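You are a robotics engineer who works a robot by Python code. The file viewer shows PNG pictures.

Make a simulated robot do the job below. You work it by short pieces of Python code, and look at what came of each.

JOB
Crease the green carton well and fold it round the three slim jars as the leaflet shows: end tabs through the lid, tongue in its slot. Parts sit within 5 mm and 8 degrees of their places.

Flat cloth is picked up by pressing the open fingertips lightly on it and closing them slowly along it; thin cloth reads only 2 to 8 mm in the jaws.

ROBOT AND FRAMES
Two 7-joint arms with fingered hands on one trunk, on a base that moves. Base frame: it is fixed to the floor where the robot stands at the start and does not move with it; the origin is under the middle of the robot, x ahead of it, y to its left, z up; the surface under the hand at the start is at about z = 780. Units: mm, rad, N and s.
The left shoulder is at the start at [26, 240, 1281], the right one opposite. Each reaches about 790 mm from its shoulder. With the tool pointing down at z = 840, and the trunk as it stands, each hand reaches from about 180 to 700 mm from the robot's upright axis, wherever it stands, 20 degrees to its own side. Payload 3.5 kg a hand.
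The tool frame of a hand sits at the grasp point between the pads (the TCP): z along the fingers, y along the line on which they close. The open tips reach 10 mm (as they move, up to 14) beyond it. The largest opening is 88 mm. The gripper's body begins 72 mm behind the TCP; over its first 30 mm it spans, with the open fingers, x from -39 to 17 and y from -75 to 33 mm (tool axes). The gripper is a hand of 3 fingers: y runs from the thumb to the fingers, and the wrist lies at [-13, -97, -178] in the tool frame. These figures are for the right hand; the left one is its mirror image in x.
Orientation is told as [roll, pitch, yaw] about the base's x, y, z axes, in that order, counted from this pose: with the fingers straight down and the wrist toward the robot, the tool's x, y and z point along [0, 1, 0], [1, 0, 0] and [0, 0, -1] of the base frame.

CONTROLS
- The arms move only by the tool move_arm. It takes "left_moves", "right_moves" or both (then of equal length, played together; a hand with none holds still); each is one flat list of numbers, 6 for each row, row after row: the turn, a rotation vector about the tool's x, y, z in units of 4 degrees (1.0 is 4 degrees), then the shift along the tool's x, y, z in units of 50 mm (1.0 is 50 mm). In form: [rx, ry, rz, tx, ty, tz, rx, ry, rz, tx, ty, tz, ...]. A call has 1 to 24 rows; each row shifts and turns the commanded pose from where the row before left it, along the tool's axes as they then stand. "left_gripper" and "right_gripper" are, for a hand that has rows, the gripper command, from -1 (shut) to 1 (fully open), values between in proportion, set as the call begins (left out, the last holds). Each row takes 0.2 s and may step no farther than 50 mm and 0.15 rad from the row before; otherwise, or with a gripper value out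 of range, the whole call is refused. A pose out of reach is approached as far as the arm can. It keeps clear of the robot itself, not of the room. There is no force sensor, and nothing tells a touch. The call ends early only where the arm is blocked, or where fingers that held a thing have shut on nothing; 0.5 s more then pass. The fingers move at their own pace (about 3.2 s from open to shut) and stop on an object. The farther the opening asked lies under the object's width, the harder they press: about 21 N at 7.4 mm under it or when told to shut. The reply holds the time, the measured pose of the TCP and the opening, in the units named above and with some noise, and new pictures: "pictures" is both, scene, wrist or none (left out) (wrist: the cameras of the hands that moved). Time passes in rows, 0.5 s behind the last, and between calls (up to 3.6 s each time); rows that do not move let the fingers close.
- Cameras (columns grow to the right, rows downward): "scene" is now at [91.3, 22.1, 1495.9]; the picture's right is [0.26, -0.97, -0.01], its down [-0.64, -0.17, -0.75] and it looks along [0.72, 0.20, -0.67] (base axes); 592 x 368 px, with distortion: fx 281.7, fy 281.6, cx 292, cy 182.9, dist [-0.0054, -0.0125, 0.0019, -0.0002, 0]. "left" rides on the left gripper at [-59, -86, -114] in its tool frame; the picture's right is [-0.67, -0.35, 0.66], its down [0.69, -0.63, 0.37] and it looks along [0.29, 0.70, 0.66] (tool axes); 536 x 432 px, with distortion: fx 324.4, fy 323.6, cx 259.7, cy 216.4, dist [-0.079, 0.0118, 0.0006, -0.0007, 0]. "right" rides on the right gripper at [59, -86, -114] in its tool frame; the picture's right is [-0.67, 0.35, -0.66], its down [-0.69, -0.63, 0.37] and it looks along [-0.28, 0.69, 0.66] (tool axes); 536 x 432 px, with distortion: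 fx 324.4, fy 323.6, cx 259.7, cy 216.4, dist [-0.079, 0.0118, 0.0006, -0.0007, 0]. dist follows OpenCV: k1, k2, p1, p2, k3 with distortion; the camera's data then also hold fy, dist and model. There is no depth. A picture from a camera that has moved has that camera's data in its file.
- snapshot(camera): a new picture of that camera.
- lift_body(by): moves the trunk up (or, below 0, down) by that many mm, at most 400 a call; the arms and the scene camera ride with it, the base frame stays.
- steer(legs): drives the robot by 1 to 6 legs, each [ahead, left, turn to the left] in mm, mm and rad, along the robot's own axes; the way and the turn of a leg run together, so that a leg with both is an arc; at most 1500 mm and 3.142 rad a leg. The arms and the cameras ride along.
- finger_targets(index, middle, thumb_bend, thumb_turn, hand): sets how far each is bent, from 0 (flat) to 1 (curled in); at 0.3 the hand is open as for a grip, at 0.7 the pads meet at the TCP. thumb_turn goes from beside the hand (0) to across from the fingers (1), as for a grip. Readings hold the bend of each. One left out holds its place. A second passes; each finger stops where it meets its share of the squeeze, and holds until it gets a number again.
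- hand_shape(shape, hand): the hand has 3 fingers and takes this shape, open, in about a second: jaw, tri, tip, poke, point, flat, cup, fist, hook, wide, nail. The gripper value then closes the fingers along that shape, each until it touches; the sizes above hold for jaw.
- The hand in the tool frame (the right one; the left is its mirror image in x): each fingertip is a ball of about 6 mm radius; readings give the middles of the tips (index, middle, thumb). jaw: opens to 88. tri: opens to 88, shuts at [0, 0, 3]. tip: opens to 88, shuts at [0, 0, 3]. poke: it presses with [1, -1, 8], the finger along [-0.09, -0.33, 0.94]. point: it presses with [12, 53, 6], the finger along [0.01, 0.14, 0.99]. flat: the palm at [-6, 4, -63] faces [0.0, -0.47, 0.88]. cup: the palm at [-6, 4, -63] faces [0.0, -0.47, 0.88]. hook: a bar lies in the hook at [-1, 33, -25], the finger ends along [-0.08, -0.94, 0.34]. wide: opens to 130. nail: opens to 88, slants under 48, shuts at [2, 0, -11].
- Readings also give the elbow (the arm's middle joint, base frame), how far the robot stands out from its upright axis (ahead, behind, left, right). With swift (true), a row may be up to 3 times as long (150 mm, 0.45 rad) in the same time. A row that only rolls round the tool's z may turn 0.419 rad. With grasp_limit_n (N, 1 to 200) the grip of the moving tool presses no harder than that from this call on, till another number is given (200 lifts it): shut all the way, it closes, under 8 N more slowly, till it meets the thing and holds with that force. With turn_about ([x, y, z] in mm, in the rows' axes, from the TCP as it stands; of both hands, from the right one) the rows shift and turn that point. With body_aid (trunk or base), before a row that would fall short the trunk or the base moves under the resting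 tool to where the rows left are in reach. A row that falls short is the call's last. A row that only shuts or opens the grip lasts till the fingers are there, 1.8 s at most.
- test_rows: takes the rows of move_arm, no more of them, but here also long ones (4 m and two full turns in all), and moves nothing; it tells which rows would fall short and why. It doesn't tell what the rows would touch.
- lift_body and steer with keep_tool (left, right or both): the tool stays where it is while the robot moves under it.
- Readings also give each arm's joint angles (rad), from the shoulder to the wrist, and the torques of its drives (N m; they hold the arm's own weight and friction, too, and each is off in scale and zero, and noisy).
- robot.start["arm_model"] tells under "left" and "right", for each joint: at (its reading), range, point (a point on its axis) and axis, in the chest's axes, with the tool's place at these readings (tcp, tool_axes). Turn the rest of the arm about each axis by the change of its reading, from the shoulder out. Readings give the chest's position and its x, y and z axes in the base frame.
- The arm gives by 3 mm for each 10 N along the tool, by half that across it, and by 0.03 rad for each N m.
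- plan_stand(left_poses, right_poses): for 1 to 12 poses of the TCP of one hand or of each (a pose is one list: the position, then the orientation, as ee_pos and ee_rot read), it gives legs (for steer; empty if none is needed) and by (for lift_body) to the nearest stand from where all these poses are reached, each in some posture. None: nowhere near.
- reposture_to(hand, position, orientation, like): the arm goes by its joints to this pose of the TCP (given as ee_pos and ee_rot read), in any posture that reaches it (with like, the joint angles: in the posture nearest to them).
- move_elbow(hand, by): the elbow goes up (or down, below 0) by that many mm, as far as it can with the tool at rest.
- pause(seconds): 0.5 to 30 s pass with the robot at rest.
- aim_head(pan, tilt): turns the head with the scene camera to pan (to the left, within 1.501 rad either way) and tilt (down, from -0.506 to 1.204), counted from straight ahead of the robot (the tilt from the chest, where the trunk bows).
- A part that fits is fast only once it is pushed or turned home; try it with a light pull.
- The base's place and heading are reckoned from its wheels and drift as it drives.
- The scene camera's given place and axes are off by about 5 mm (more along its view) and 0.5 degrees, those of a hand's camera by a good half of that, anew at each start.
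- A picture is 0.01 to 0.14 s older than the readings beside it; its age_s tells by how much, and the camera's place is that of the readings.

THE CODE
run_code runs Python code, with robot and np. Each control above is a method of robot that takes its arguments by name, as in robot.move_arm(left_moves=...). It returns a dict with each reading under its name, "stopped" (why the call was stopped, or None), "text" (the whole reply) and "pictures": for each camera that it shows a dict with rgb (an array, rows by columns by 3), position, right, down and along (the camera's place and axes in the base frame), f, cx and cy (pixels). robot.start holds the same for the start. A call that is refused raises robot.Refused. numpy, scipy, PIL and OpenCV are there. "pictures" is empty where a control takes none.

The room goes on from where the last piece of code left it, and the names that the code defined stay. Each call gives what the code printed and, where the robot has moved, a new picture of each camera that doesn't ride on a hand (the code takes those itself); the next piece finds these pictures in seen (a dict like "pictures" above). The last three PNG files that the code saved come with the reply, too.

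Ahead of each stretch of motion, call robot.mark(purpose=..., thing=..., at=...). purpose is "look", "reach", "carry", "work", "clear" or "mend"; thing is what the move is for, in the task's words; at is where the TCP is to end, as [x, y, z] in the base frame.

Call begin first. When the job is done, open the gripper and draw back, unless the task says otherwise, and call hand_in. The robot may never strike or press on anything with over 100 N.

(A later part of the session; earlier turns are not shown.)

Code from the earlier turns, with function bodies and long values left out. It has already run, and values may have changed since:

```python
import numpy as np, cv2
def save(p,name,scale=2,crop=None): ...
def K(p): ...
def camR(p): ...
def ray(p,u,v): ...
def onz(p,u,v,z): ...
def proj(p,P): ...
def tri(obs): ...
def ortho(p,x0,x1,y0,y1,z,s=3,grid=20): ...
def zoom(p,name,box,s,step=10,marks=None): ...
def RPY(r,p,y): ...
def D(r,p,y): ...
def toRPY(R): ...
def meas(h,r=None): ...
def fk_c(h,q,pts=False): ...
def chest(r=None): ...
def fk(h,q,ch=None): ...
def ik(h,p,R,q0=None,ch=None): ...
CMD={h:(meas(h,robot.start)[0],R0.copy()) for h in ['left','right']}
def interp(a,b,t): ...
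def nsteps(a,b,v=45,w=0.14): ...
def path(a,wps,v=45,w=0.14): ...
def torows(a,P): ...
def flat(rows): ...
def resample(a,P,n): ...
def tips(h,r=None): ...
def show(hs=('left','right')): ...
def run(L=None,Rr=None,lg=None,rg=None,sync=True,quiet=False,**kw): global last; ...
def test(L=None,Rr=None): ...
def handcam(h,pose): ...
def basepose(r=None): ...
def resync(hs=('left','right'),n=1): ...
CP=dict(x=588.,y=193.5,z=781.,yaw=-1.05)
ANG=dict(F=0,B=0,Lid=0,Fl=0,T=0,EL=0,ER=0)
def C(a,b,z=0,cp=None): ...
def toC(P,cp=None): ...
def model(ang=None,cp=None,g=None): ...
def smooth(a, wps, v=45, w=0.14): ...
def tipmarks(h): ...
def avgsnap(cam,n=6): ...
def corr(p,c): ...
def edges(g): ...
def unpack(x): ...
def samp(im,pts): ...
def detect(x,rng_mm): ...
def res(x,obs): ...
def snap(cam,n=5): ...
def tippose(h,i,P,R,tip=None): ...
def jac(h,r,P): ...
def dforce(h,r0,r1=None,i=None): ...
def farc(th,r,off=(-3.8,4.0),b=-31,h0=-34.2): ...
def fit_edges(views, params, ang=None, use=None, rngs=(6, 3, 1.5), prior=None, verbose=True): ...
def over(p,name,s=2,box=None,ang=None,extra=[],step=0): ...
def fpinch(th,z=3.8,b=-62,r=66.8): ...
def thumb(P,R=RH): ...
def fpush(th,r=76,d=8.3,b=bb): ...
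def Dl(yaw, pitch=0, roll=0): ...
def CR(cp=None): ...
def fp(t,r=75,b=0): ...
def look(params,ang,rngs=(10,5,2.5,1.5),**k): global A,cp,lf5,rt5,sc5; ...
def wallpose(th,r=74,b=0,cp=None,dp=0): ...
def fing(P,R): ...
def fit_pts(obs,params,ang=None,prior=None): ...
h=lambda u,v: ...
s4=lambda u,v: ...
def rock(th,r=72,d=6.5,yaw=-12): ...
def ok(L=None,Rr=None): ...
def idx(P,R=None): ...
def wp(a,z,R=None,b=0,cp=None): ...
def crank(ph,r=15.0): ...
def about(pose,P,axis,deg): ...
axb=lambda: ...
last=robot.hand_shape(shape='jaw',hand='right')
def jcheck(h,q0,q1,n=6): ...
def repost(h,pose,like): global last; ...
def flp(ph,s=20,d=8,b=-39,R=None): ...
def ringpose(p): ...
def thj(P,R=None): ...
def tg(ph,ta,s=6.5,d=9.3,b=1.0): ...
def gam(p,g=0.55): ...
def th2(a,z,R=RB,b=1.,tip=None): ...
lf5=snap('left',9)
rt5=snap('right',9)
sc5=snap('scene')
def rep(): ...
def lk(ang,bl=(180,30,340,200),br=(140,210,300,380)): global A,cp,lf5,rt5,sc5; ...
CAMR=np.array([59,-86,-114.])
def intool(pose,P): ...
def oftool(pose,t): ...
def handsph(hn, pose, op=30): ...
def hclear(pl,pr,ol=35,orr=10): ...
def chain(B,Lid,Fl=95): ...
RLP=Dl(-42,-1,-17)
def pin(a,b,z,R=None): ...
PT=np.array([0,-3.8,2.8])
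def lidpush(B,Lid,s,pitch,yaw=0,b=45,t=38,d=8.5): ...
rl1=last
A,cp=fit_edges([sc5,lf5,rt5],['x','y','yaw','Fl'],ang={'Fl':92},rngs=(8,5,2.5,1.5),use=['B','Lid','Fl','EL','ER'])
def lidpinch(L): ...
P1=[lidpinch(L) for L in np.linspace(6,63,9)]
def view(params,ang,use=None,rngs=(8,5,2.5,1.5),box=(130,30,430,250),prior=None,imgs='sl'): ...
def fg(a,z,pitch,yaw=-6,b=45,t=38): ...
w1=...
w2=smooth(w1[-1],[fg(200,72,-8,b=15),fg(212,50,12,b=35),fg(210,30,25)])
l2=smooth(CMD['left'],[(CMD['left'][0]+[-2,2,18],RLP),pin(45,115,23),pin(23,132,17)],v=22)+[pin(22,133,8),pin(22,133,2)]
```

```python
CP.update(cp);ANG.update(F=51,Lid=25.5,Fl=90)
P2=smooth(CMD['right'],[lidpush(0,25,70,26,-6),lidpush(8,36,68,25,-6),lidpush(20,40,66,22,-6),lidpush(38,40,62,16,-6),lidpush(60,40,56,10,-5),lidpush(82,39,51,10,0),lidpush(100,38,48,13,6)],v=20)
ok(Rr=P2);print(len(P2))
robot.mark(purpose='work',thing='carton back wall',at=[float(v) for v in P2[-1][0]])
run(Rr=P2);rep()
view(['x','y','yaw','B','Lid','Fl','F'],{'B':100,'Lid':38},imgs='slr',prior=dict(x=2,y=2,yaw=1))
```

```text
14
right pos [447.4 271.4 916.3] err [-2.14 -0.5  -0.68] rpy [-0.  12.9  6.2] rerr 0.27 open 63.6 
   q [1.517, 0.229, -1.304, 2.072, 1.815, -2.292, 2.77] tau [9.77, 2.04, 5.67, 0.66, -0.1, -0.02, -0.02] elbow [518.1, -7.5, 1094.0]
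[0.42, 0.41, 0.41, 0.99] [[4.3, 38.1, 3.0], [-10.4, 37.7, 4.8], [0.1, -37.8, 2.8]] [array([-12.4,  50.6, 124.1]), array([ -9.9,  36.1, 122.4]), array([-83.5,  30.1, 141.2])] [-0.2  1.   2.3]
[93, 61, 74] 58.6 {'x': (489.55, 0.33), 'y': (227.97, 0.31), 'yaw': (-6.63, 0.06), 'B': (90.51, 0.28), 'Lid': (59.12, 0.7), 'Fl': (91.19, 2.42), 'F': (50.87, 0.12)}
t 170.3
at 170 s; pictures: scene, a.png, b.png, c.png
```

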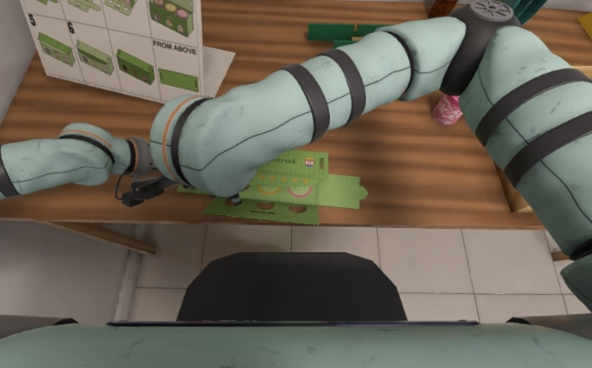

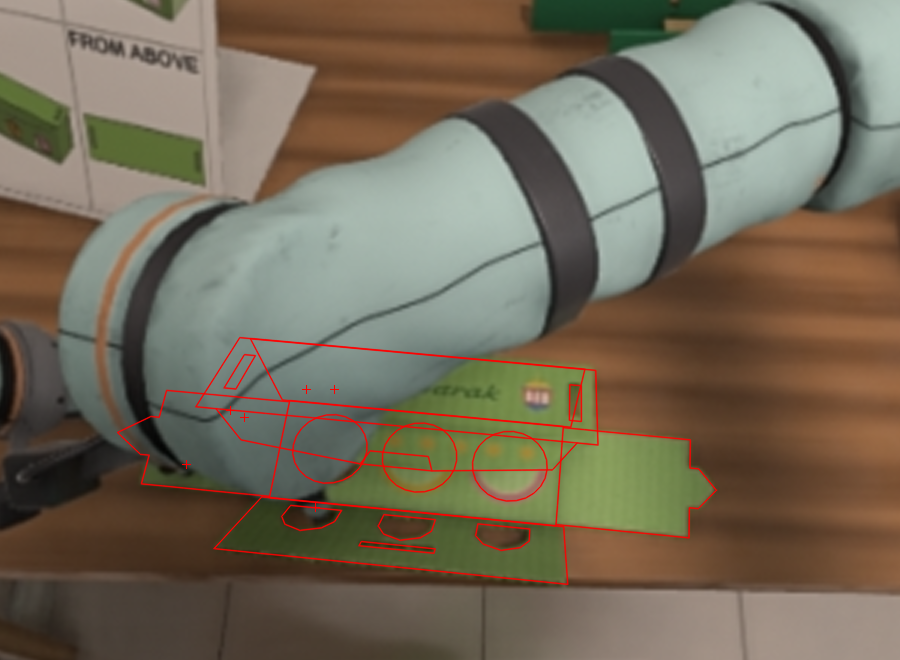

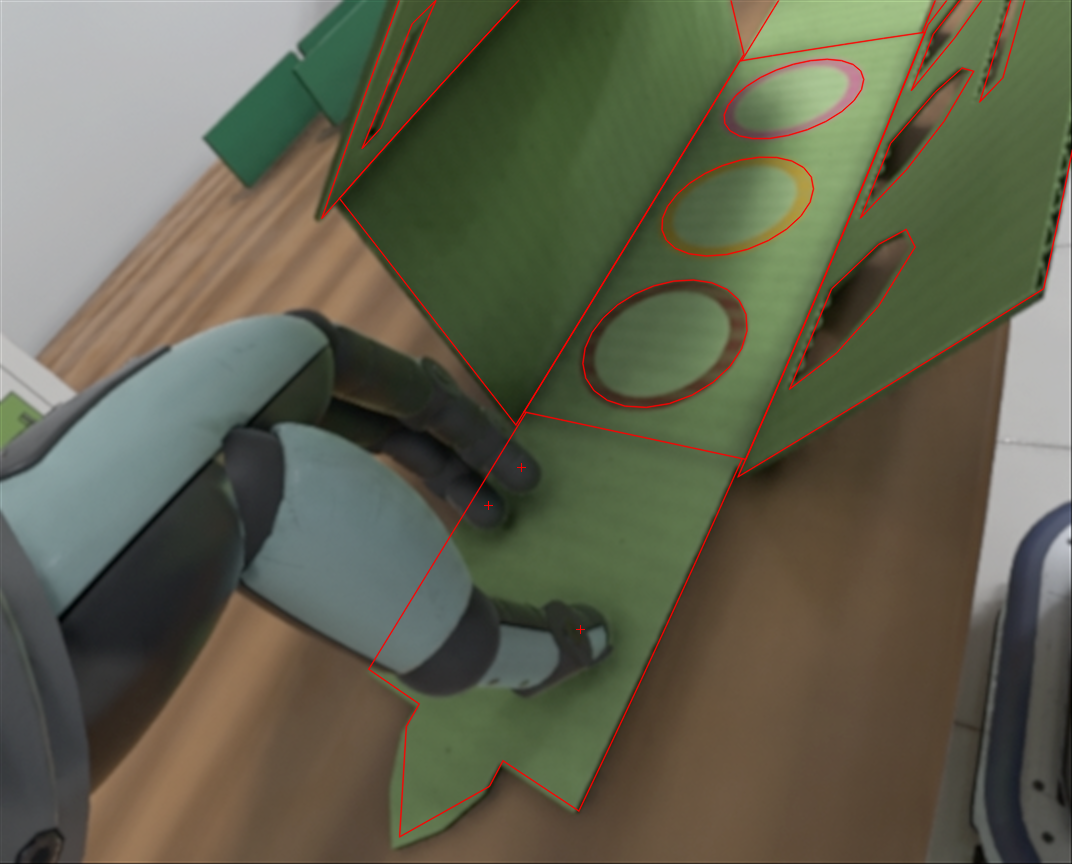

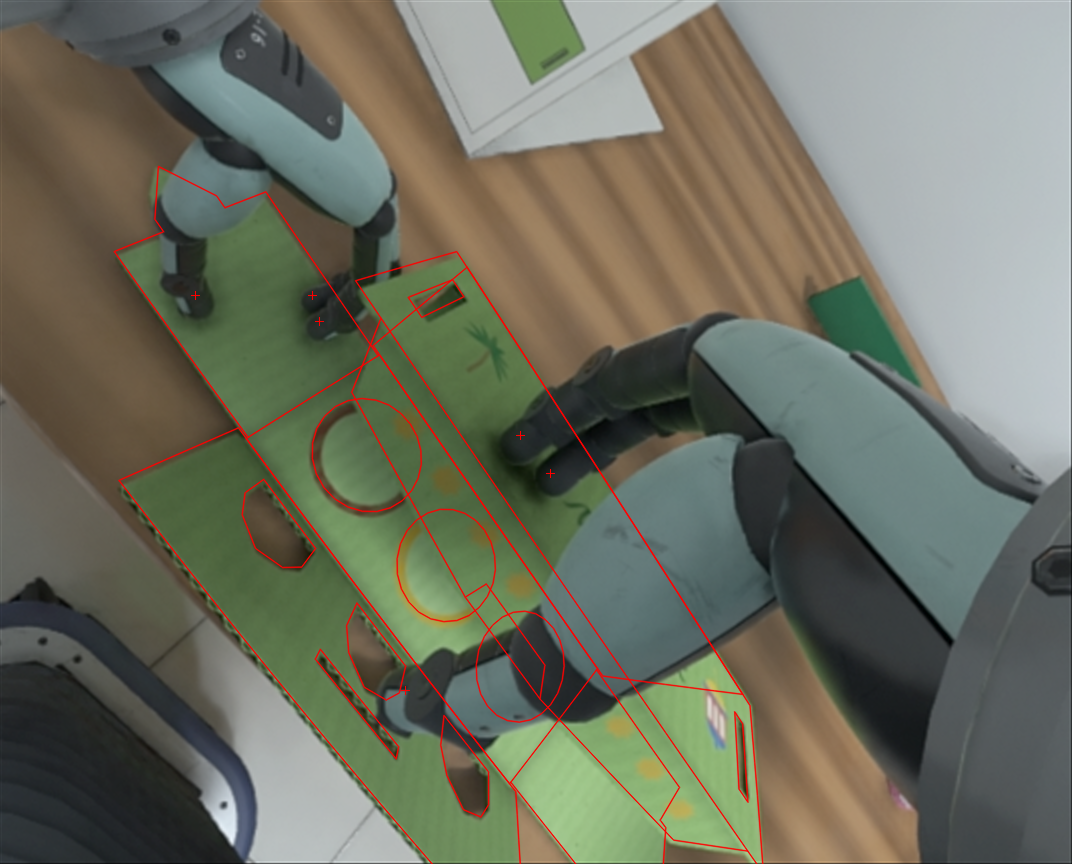

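```python
CP.update(cp)
P3=smooth(CMD['right'],[lidpush(105,58,56,17,14),lidpush(120,57,54,22,20),lidpush(133,55,52,26,24)],v=18)
print([hclear(CMD['left'],p,35,62) for p in P3],oftool(P3[-1],[-13,-97,-178]),oftool(P3[-1],CAMR),oftool(P3[-1],[0,-38,3]))
ok(Rr=P3)
robot.mark(purpose='work',thing='carton back wall',at=[float(v) for v in P3[-1][0]])
run(Rr=P3);rep()
view(['x','y','yaw','B','Lid','Fl','F'],{'B':132,'Lid':56,'F':26},imgs='lr',prior=dict(x=2,y=2,yaw=1))
```

```text
[88, 89, 91, 86, 82] [ 385.14  254.33 1067.91] [ 339.26  312.72 1005.57] [355.82 255.5  879.36]
right pos [388.1 271.6 865.8] err [-0.12  1.67  0.4 ] rpy [-0.1 26.  23.9] rerr 0.12 open 63.6 
   q [1.354, 0.171, -1.344, 2.047, 1.752, -2.142, 2.377] tau [9.37, 0.85, 5.46, 1.66, -0.05, 0.08, 0.01] elbow [500.7, -4.4, 1039.1]
[0.41, 0.42, 0.41, 0.99] [[5.2, 37.8, 3.0], [-8.3, 36.8, 2.5], [0.1, -37.8, 2.8]] [array([-80.3,  52.7,  65.7]), array([-74. ,  40.7,  66.6]), array([-136.2,   13.8,   99.1])] [0.9 0.8 1.7]
[37, 14, 33] 27.5 {'x': (490.17, 0.42), 'y': (228.2, 0.34), 'yaw': (-6.39, 0.12), 'B': (132.61, 0.34), 'Lid': (56.04, 0.78), 'Fl': (90.51, 1.37), 'F': (19.91, 0.7)}
t 171.8
at 172 s; pictures: scene, b.png, c.png
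```

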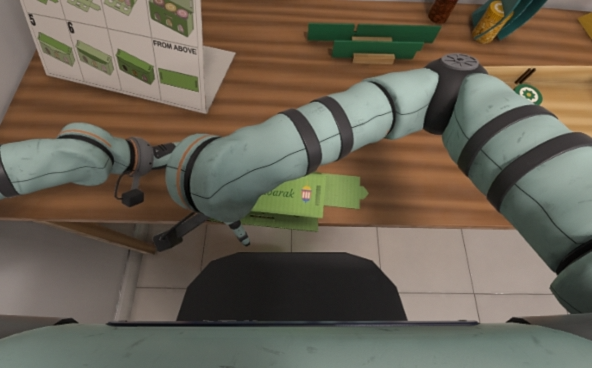

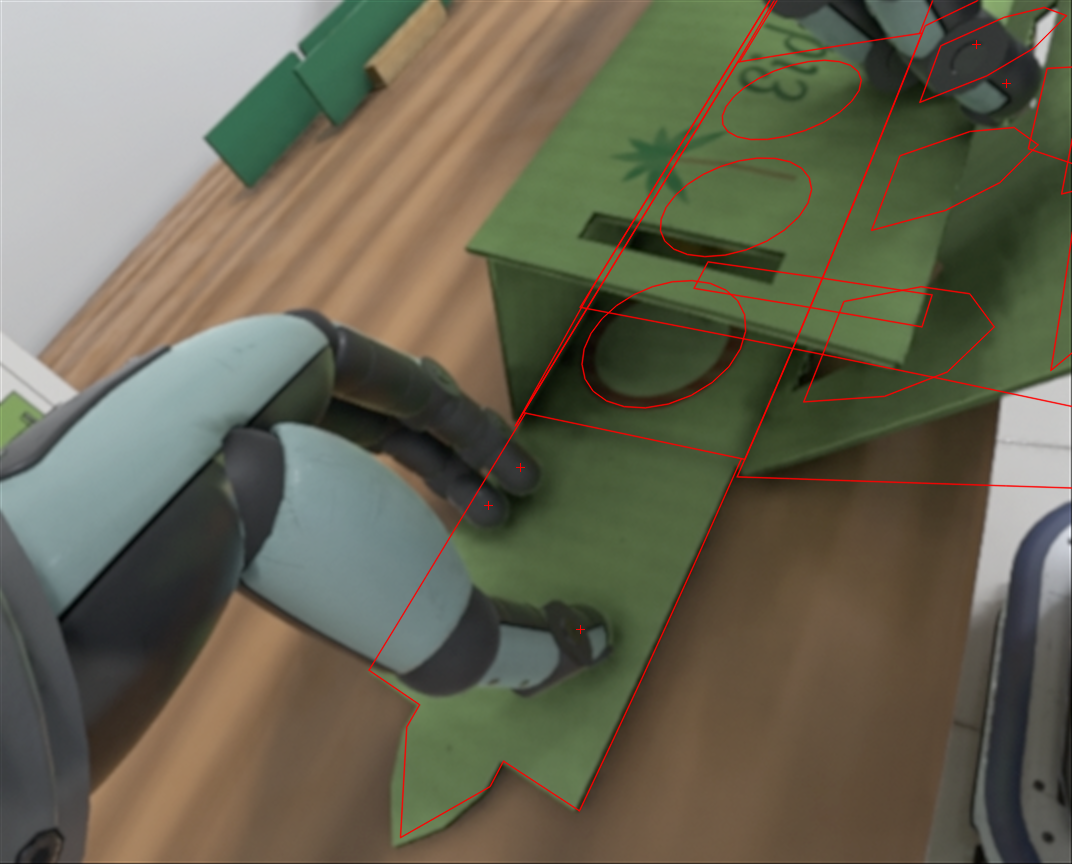

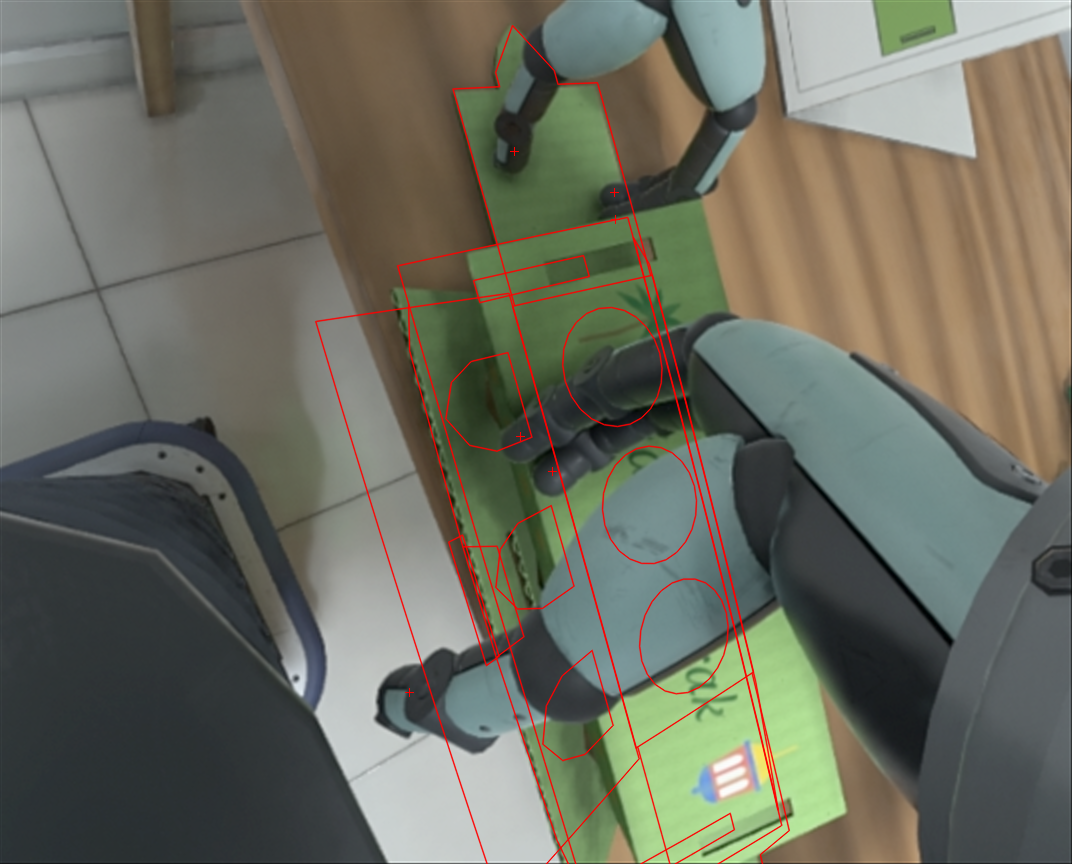

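```python
A,_=fit_pts([(lf5,'Lid',3,(234,126)),(lf5,'Lid',2,(451,184)),(rt5,'Lid',3,(350,99)),(rt5,'Lid',2,(234,127)),(rt5,'F',2,(199,145))],['B','Lid','F'],ang={'B':118,'Lid':76,'F':42})
A,cp=fit_edges([sc5,lf5,rt5],['B','Lid','Fl','F'],ang=A,rngs=(4,2.5,1.5))
ex=tipmarks('left')+tipmarks('right')
over(gam(lf5,.8),'b.png',2,ang=A,extra=ex);over(gam(rt5,.8),'c.png',2,ang=A,extra=ex)
print(chain(A['B'],A['Lid']))
```

```text
{'B': (117.5, 0.1), 'Lid': (78.7, 0.4), 'F': (42.4, 0.4)} res [ 2.2 -0.4 -1.1 -0.  -0.5 -0.9  0.1 -2.2 -0.9 -2.4]
[40, 25, 38] 36.8 {'B': (117.6, 0.24), 'Lid': (80.27, 1.25), 'Fl': (97.93, 6.0), 'F': (41.47, 0.16)}
(array([-4.38, 77.63]), array([-75.39,  54.74]), array([-0.95, -0.31]), array([ 0.39, -0.92]))
at 172 s; pictures: b.png, c.png
```

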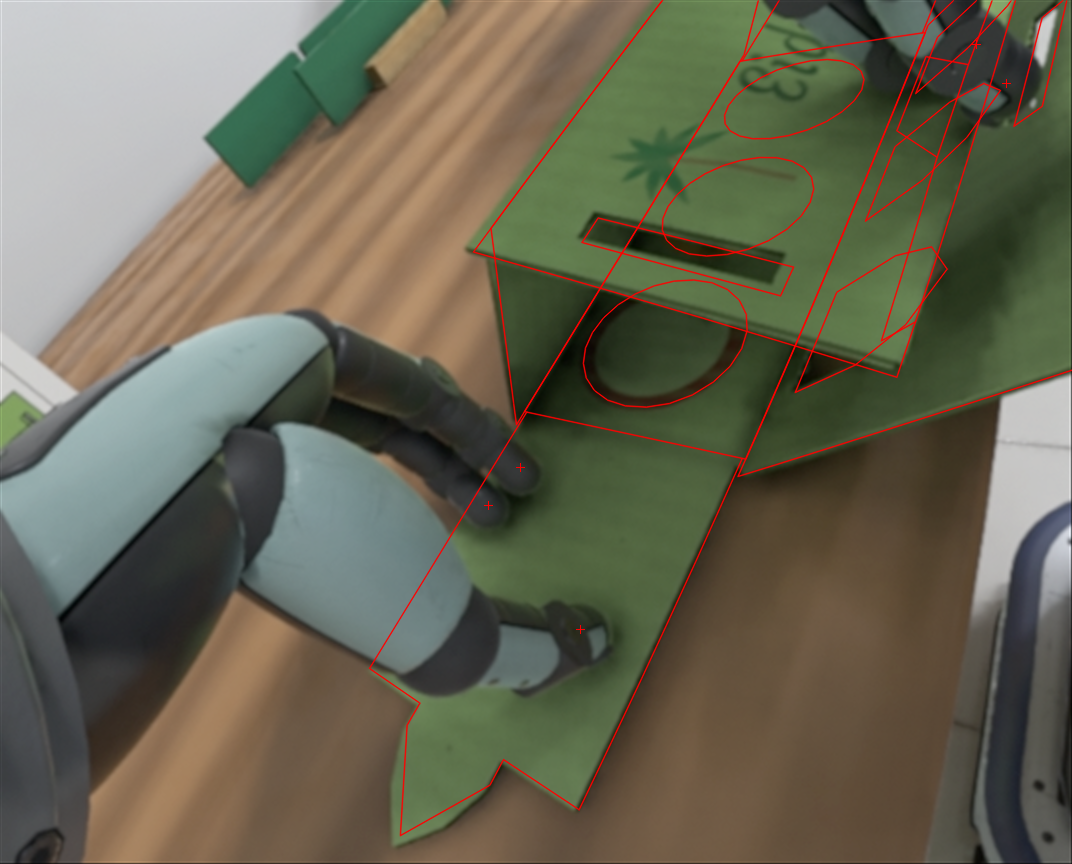

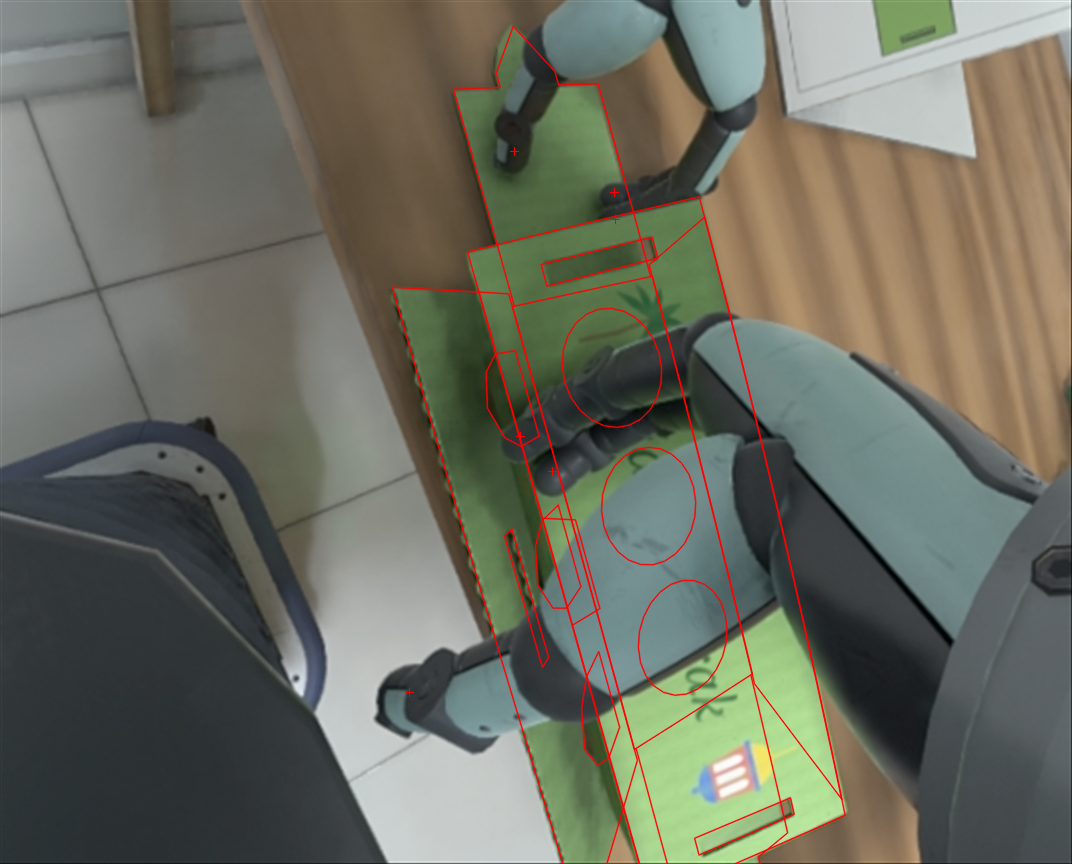

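```python
P4=smooth(CMD['right'],[fg(-60,72,24,20),fg(-40,73,20,14),fg(-20,76,15,8),fg(0,77,10,3),fg(16,73,6,-2),fg(30,66,3,-6)],v=15)
print([hclear(CMD['left'],p,35,62) for p in P4]);ok(Rr=P4)
robot.mark(purpose='work',thing='carton lid',at=[float(v) for v in P4[-1][0]])
run(Rr=P4);rep()
view(['B','Lid','Fl','F'],{'B':50,'Lid':140,'F':48},imgs='lr')
```

```text
[85, 78, 73, 69, 66, 63, 51]
right pos [488.4 275.6 850.5] err [ 1.23  0.46 -1.29] rpy [-0.2  2.9 -6.3] rerr 0.35 open 63.9 
   q [1.475, 0.157, -1.503, 1.916, 1.58, -2.288, 2.962] tau [10.14, 1.32, 5.27, 1.55, -0.28, -0.17, 0.0] elbow [504.6, 7.5, 1067.8]
[0.41, 0.41, 0.41, 0.99] [[5.7, 37.0, 2.8], [-9.1, 37.8, 3.0], [0.1, -37.8, 2.8]] [array([30.1, 53.1, 65. ]), array([31. , 38.3, 64.8]), array([-44.5,  47.1,  68.8])] [-1.2  1.1  1.2]
[77, 56, 52] 45.5 {'B': (61.66, 0.48), 'Lid': (141.99, 0.44), 'Fl': (88.37, 1.34), 'F': (45.72, 0.15)}
t 173.6
at 174 s; pictures: scene, b.png, c.png
```

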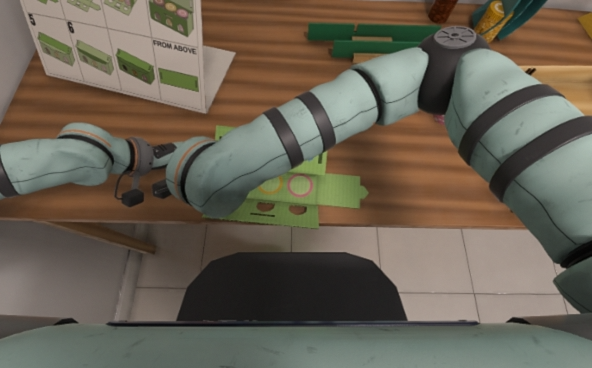

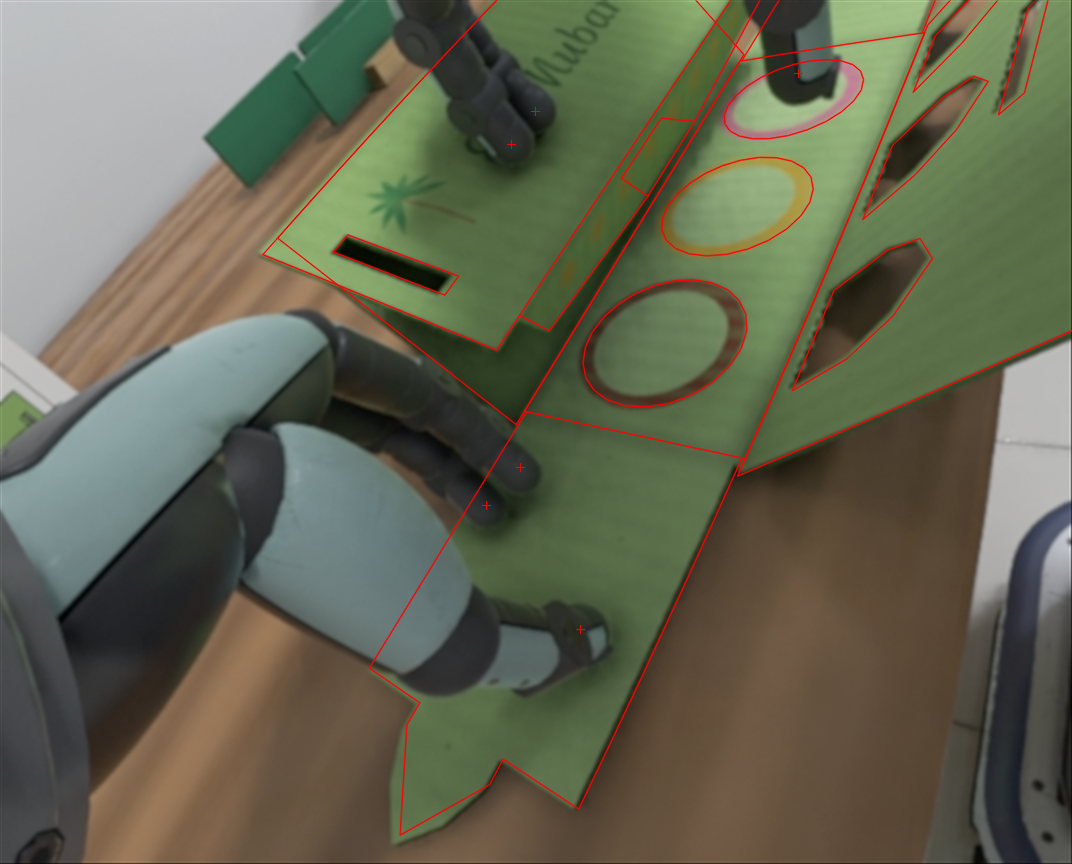

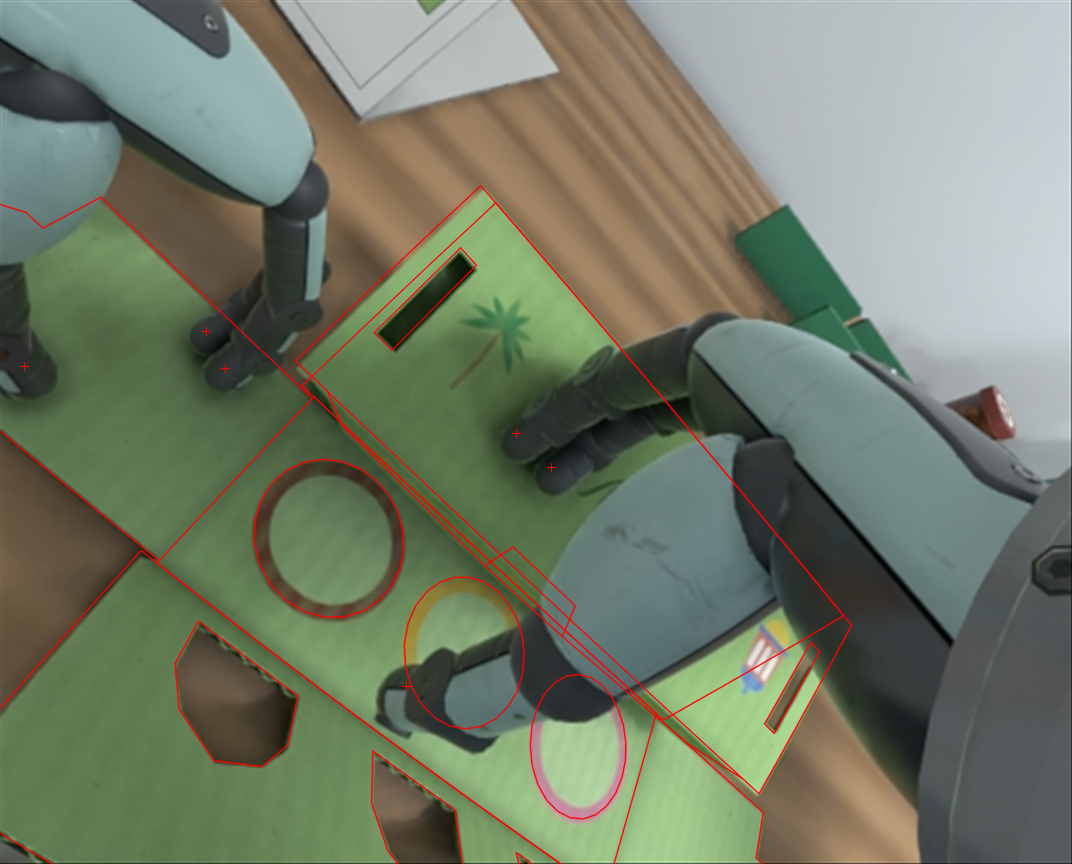

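```python
ANG.update(F=45.7)
P5=smooth(CMD['right'],[lidpush(48,152,48,3,-6),lidpush(30,157,48,3,-6),lidpush(15,158.5,48,3,-6),lidpush(4,159,48,3,-6)],v=12)
print([toC(oftool(p,[-2,38,3])).round() for p in P5])
print([hclear(CMD['left'],p,35,62) for p in P5]);ok(Rr=P5)
robot.mark(purpose='work',thing='carton lid',at=[float(v) for v in P5[-1][0]])
run(Rr=P5);rep()
view(['x','y','yaw','B','Lid','Fl','F'],{'B':4,'Lid':159},imgs='lr',prior=dict(x=2,y=2,yaw=1))
```

```text
[array([39., 45., 61.]), array([49., 45., 56.]), array([58., 45., 50.]), array([66., 45., 44.]), array([74., 45., 37.]), array([80., 45., 28.])]
[48, 46, 46, 46, 47, 48]
right pos [537.  268.1 812.3] err [-0.   -1.25 -1.76] rpy [-0.2  2.9 -6.2] rerr 0.34 open 63.0 
   q [1.363, 0.197, -1.491, 1.759, 1.328, -2.087, 2.663] tau [10.33, 0.36, 5.01, 1.65, -0.25, -0.13, -0.01] elbow [499.1, -14.9, 1038.7]
[0.42, 0.42, 0.41, 0.99] [[5.7, 37.0, 2.8], [-9.5, 37.0, 3.3], [0.1, -37.8, 2.8]] [array([79.3, 51.3, 26.8]), array([79.3, 36.1, 26.4]), array([ 4.6, 45.2, 30.6])] [-0.7  1.   1.6]
[104, 61, 26] 38.6 {'x': (490.19, 0.34), 'y': (227.87, 0.3), 'yaw': (-6.57, 0.07), 'B': (0.18, 0.34), 'Lid': (156.7, 0.34), 'Fl': (91.07, 2.13), 'F': (45.66, 0.16)}
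t 175.2
at 175 s; pictures: scene, b.png, c.png
```

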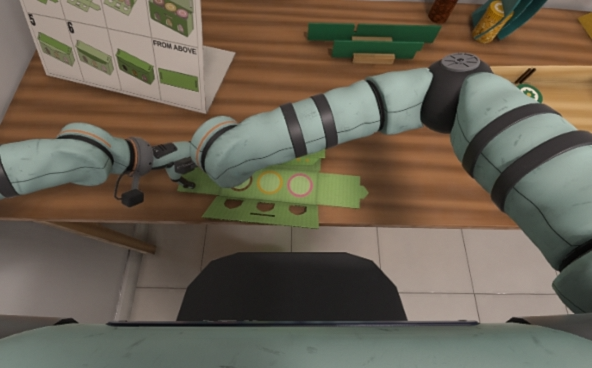

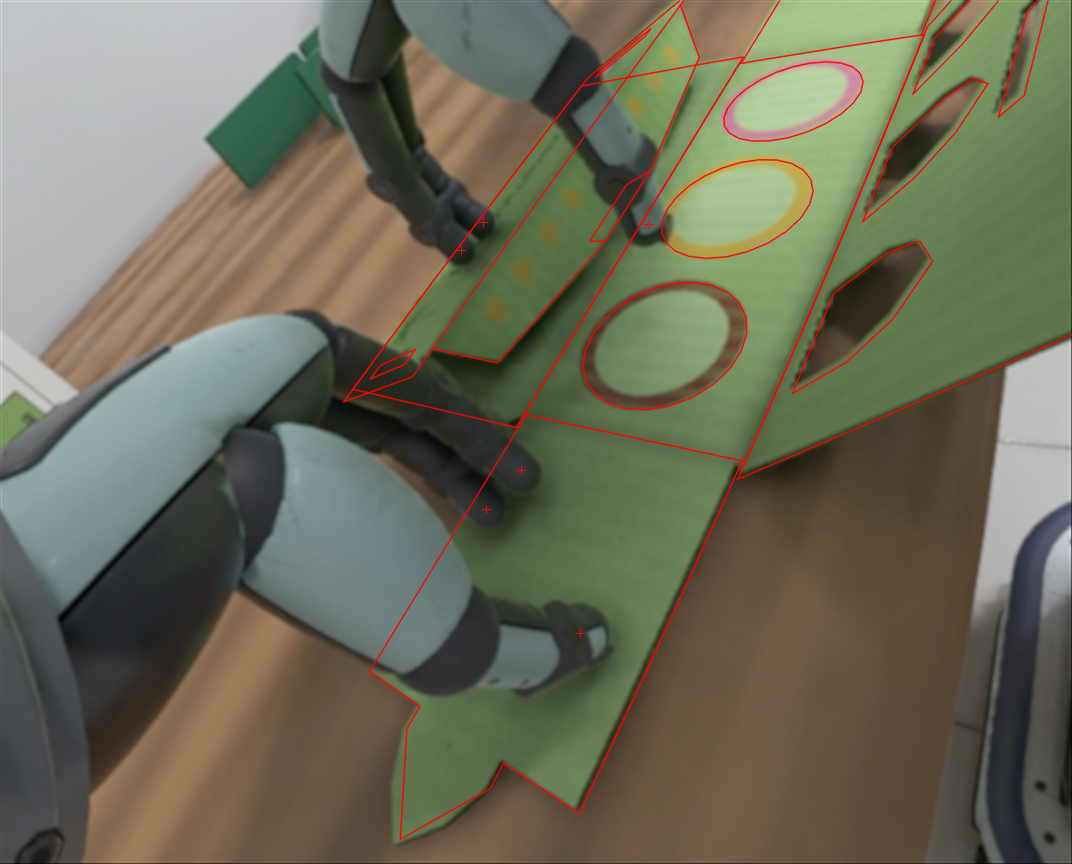

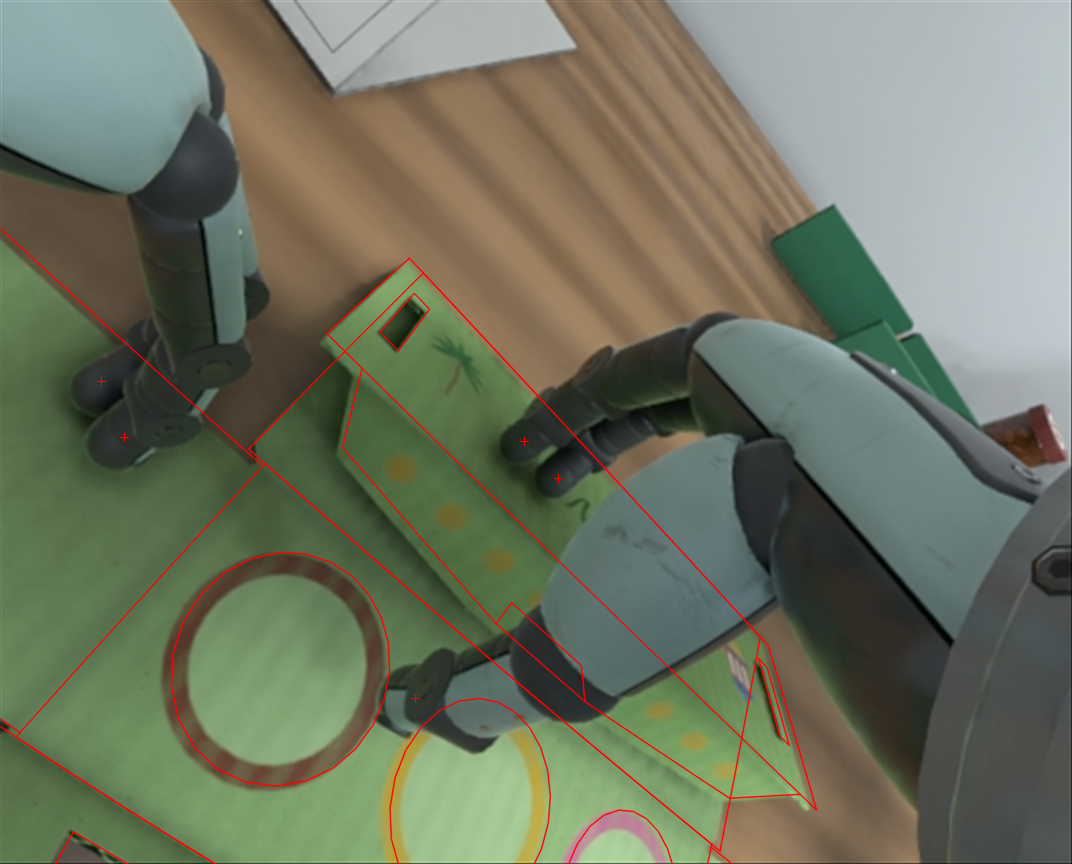

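```python
CP.update(cp)
print([ [round(v,2) for v in j['range']] for j in robot.start['arm_model']['left']['joints']] if 'joints' in robot.start['arm_model']['left'] else robot.start['arm_model']['left'])
```

```text
{'at': [0.39532, -0.0096, -0.30561, 2.32478, 1.11282, -2.84454, 1.59698], 'range': [[-1.15192, 2.96706], [-0.40143, 2.56563], [-2.56563, 2.56563], [0.03491, 2.51327], [-2.86234, 2.86234], [-2.86234, 2.86234], [-3.00197, 3.00197]], 'point': [[38.0, 173.7, 1.1], [45.7, 240.6, 2.5], [79.0, 237.8, -81.4], [181.0, 219.3, -267.3], [238.6, 185.4, -198.5], [309.3, 132.0, -25.5], [343.7, 131.9, -68.4]], 'axis': [[0.0004, -0.9555, -0.295], [0.9223, -0.1136, 0.3693], [-0.3681, 0.0317, 0.9292], [-0.3894, -0.9128, -0.1231], [-0.3635, 0.2751, -0.89], [-0.9882, 0.0226, -0.1514], [-0.6256, 0.0004, 0.7801]], 'slides': [False, False, False, False, False, False, False], 'tcp': [411.5, 119.2, -200.3], 'tool_axes': [[0.0, 1.0, -0.0005], [0.9996, 0.0, 0.0301], [0.0301, -0.0005, -0.9995]]}
at 175 s; pictures: none, as the robot has not moved
```

```python
def trace(hn,P,q=None,every=3):
    q=np.array(last[hn+'_joint angles'] if q is None else q);mx=0
    for i,p in enumerate(P):
        q1,e=ik(hn,p[0],p[1],q);d=np.abs(q1-q).max();mx=max(mx,d);q=q1
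        if i%every==0 or i==len(P)-1 or e>2: print(i,q.round(2),round(e,1),round(d,2))
    return q
def endth(side,E,r,pitch,yaw,a=-23,d=9,op=45,roll=0):
    # thumb centre against the outer face of an end wall at angle E
    sg=1 if side=='left' else -1;e=np.radians(E)
    P=C(a,sg*(96.3+r*np.cos(e)+d*np.sin(e)),r*np.sin(e)-d*np.cos(e))
    return tippose(side,2,P,Dl(CP['yaw']-sg*yaw,pitch,roll),[0,-(op/2+6.3),3])
def that(side,a,b,z,pitch,yaw,op=45,roll=0):
    sg=1 if side=='left' else -1
    return tippose(side,2,C(a,b,z),Dl(CP['yaw']-sg*yaw,pitch,roll),[0,-(op/2+6.3),3])
RRP=Dl(CP['yaw']+55,0,-12)
def pinr(a,b,z): return tippose('right',0,C(a,b,z),RRP,[4.7,23.5,3])
pr=pinr(10,-76,2);print([toC(oftool(pr,t)).round() for t in ([4.7,23.5,3],[-9,23.5,3],[0,-23.8,3],CAMR,[-13,-97,-178],[-24,33,-85],[-22,48,-30])])
for yw in (80,):
    La=smooth(CMD['left'],[that('left',-16,153,28,-2,36,35,-15),that('left',-8,165,50,-10,48,40,-10),that('left',-18,201,46,-30,68,45,-3),that('left',-23,203,13,-45,yw)],v=25)
    Lb=path(La[-1],[that('left',-23,173,12,-45,yw)],v=15)
    Lc=smooth(Lb[-1],[endth('left',30,76,-36,yw),endth('left',60,75,-20,yw,op=38),endth('left',90,75,-8,yw,op=30),endth('left',120,74,0,yw,op=28),endth('left',150,73,4,yw,op=28),endth('left',175,72,4,yw,op=28)],v=18)
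    print(len(La),len(Lb),len(Lc));trace('left',La+Lb+Lc)
    print([hclear(p,pr,28,35) for p in Lc],[hclear(p,CMD['right'],45,62) for p in La])
    test(L=(La+Lb+Lc)[1::2])
```

```text
[array([ 10., -76.,   2.]), array([ 21., -84.,   5.]), array([ -13., -117.,    3.]), array([-116., -121.,  105.]), array([ -76., -163.,  183.]), array([ 23., -74.,  94.]), array([ 40., -67.,  40.])]
9 3 12
0 [ 0.66  1.36 -1.07  2.23  1.18 -0.6   0.63] 0.0 0.06
3 [ 0.48  1.45 -0.87  2.19  1.9  -0.4  -0.5 ] 0.0 0.59
6 [ 0.04  1.19 -0.35  1.96  2.59 -0.93 -1.27] 0.0 0.19
9 [ 0.08  1.   -0.36  1.72  2.82 -1.32 -1.44] 0.0 0.04
12 [ 0.09  1.02 -0.36  1.9   2.57 -1.15 -1.27] 0.0 0.19
15 [ 0.37  1.18 -0.57  2.22  1.97 -0.96 -0.6 ] 0.0 0.27
18 [ 0.65  1.03 -0.79  2.31  1.62 -1.21  0.01] 0.0 0.15
21 [ 0.76  0.84 -0.95  2.24  1.47 -1.37  0.23] 0.0 0.06
23 [ 0.71  0.76 -0.99  2.17  1.38 -1.35  0.19] 0.0 0.04
[176, 164, 150, 133, 114, 95, 76, 58, 42, 29, 20, 13] [42, 44, 42, 43, 47, 48, 50, 58, 71]
left hand would fall short: row 10, 11, 12 (row 10: the arm would meet the other arm; short by 20.0 mm and 0.07 rad; the last pose is in reach with the trunk moved by 150.0 mm; with body_aid the robot looks for a place from which the rows are in reach)
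left fingertips at the last pose, as now bent (base frame): [[466.0, 211.0, 791.0], [480.0, 212.0, 791.0], [468.0, 259.0, 796.0]]
at 175 s; pictures: scene
```

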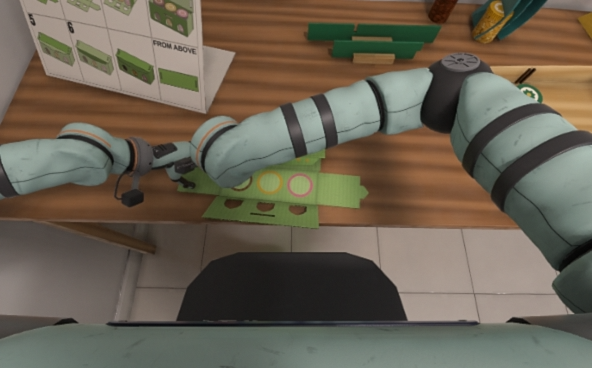

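```python
yw=74
La1=smooth(CMD['left'],[that('left',-19,153,20,-2,36,35,-16),that('left',-13,155,34,-4,39,38,-14),that('left',-8,168,50,-10,48,42,-10),that('left',-18,201,46,-28,64,45,-3)],v=16)
pz=(CMD['right'][0]+[-1,0,-3],CMD['right'][1])
ok(L=La1)
robot.mark(purpose='reach',thing='carton left end wall',at=[float(v) for v in La1[-1][0]])
run(L=La1,Rr=[pz],sync=False,lg=0.02);rep()
def tipped(cp,phi):
    # pose of the floor when it is tilted by phi about the back fold
    q=dict(cp);q['pitch']=phi;P=C(36.2,0,0,cp)-CR(q)@[36.2,0,0];q.update(x=P[0],y=P[1],z=P[2]);return q
CF0=dict(CP);CP.update(tipped(CF0,28))
view(['x','y','z','pitch','yaw','B','Lid','F'],{'B':28,'Lid':159},imgs='slr',rngs=(14,8,5,2.5,1.5));print(cp)
```

```text
left pos [503.1 407.  841.5] err [-1.   -0.23 -1.45] rpy [ -3.1 -28.  -68.8] rerr 0.46 open 45.3 
   q [0.11, 1.388, -0.527, 2.086, 2.595, -0.59, -1.365] tau [6.52, 9.87, 3.68, 1.39, 0.28, 0.04, 0.05] elbow [245.1, 719.8, 1070.6]
right pos [538.1 269.6 810.8] err [ 2.1   0.25 -0.26] rpy [-0.3  2.8 -6.1] rerr 0.44 open 63.4 
   q [1.36, 0.195, -1.496, 1.763, 1.319, -2.087, 2.669] tau [9.75, 1.62, 4.49, 1.09, 0.03, 0.09, -0.04] elbow [497.9, -15.0, 1039.4]
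[0.42, 0.41, 0.41, 0.99] [[5.7, 37.0, 2.8], [-9.1, 37.8, 3.8], [0.1, -37.8, 2.8]] [array([79.6, 52.9, 25.4]), array([80.5, 38.1, 24.4]), array([ 4.9, 46.7, 29. ])] [-0.2  0.9  4.9]
[28, 29, 27] 18.4 {'x': (494.47, 0.41), 'y': (227.14, 0.4), 'z': (801.01, 0.49), 'pitch': (33.95, 0.37), 'yaw': (-6.32, 0.09), 'B': (34.04, 0.56), 'Lid': (158.06, 0.39), 'F': (34.87, 0.9)}
t 177.1
{'x': 494.46861192017053, 'y': 227.13897365411978, 'z': 801.0111257090172, 'yaw': -6.315676287297608, 'pitch': 33.953767730318795, 'roll': 0}
at 177 s; pictures: scene, a.png, b.png, c.png
```

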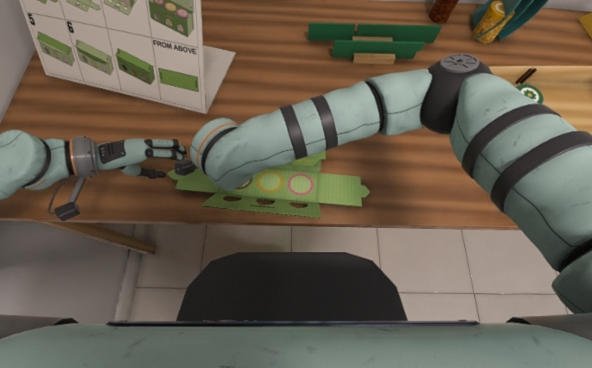

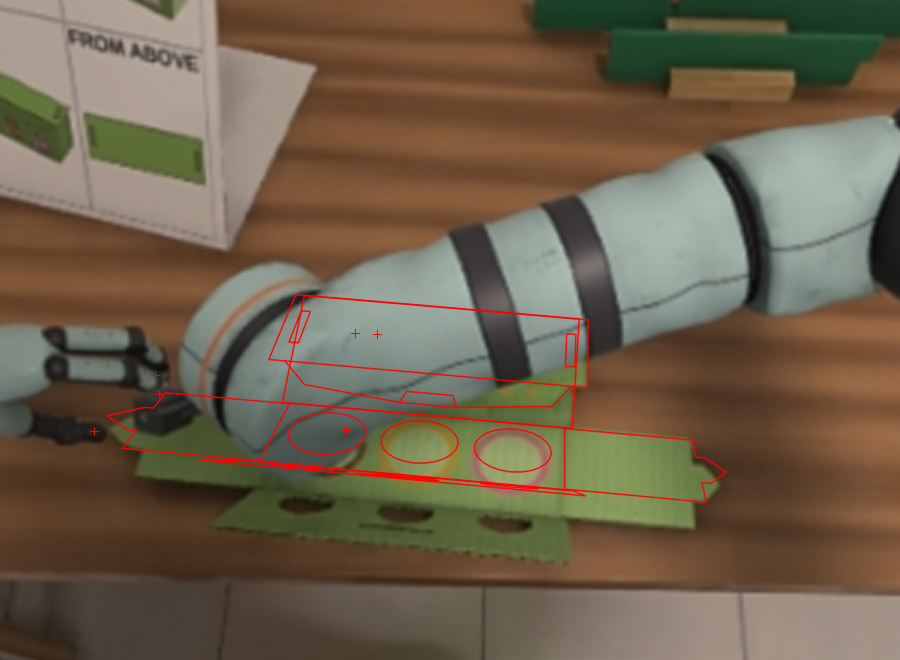

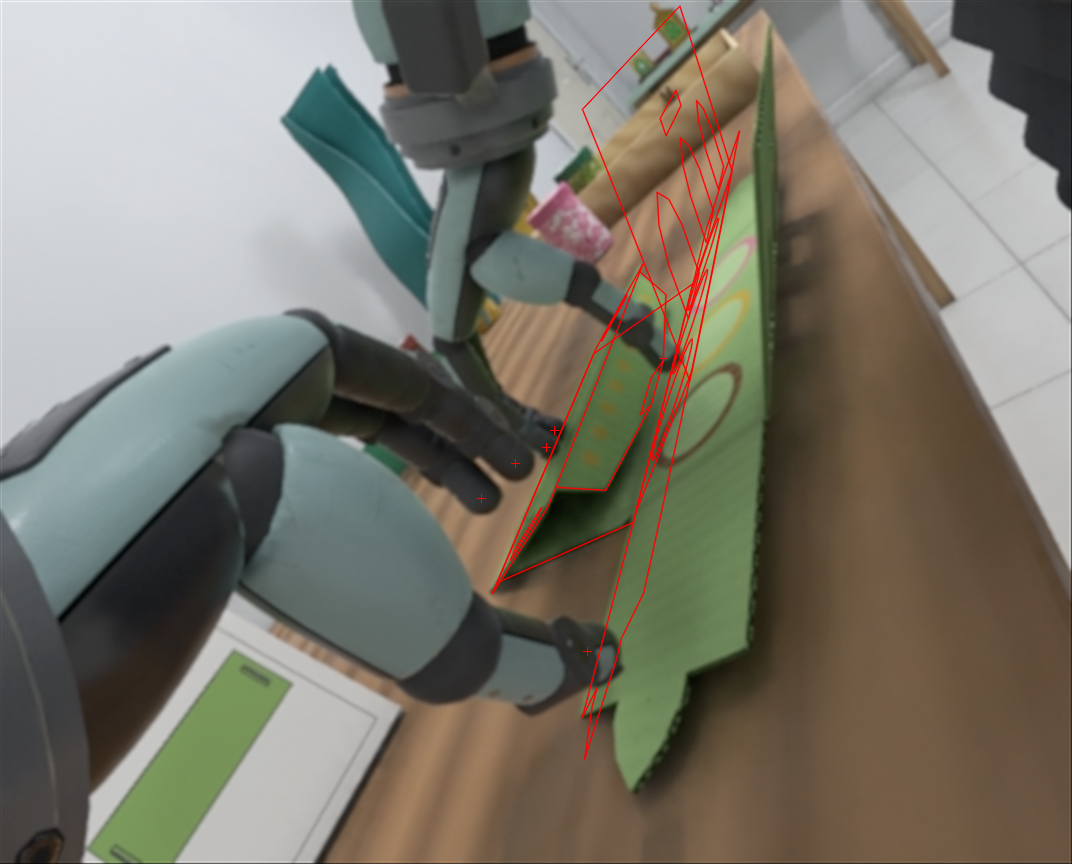

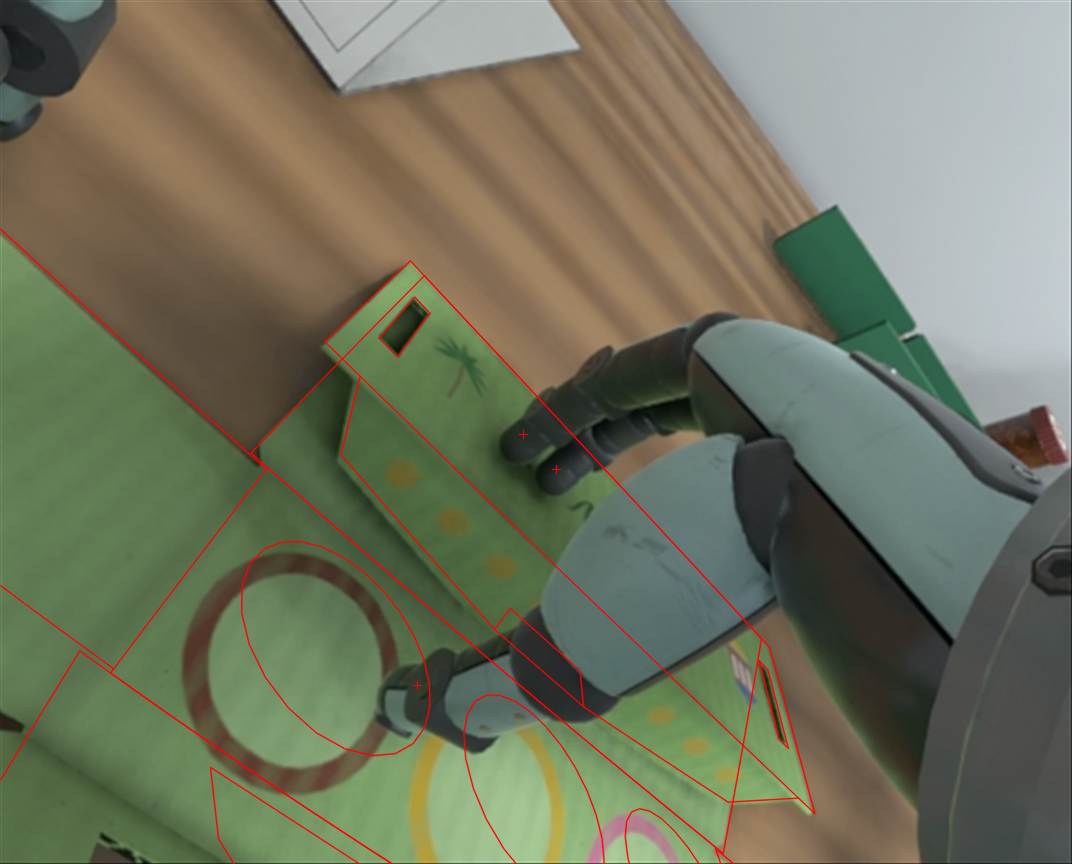

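```python
CP.update(tipped(CF0,12))
view(['x','y','z','pitch','yaw','B','Lid','F','EL','ER'],{'B':12,'Lid':158},imgs='sl',rngs=(8,5,2.5,1.5));print(cp)
```

```text
[96, 60, 27] 27.7 {'x': (489.28, 0.37), 'y': (227.95, 0.35), 'z': (787.98, 0.49), 'pitch': (11.47, 0.24), 'yaw': (-6.39, 0.07), 'B': (11.53, 0.43), 'Lid': (158.12, 0.37), 'F': (45.4, 0.33), 'EL': (-0.02, 0.25), 'ER': (0.44, 0.37)}
t 177.1
{'x': 489.2782973915299, 'y': 227.94811178463428, 'z': 787.9827196524923, 'yaw': -6.393664699260615, 'pitch': 11.465132440033788, 'roll': 0}
at 177 s; pictures: a.png, b.png
```

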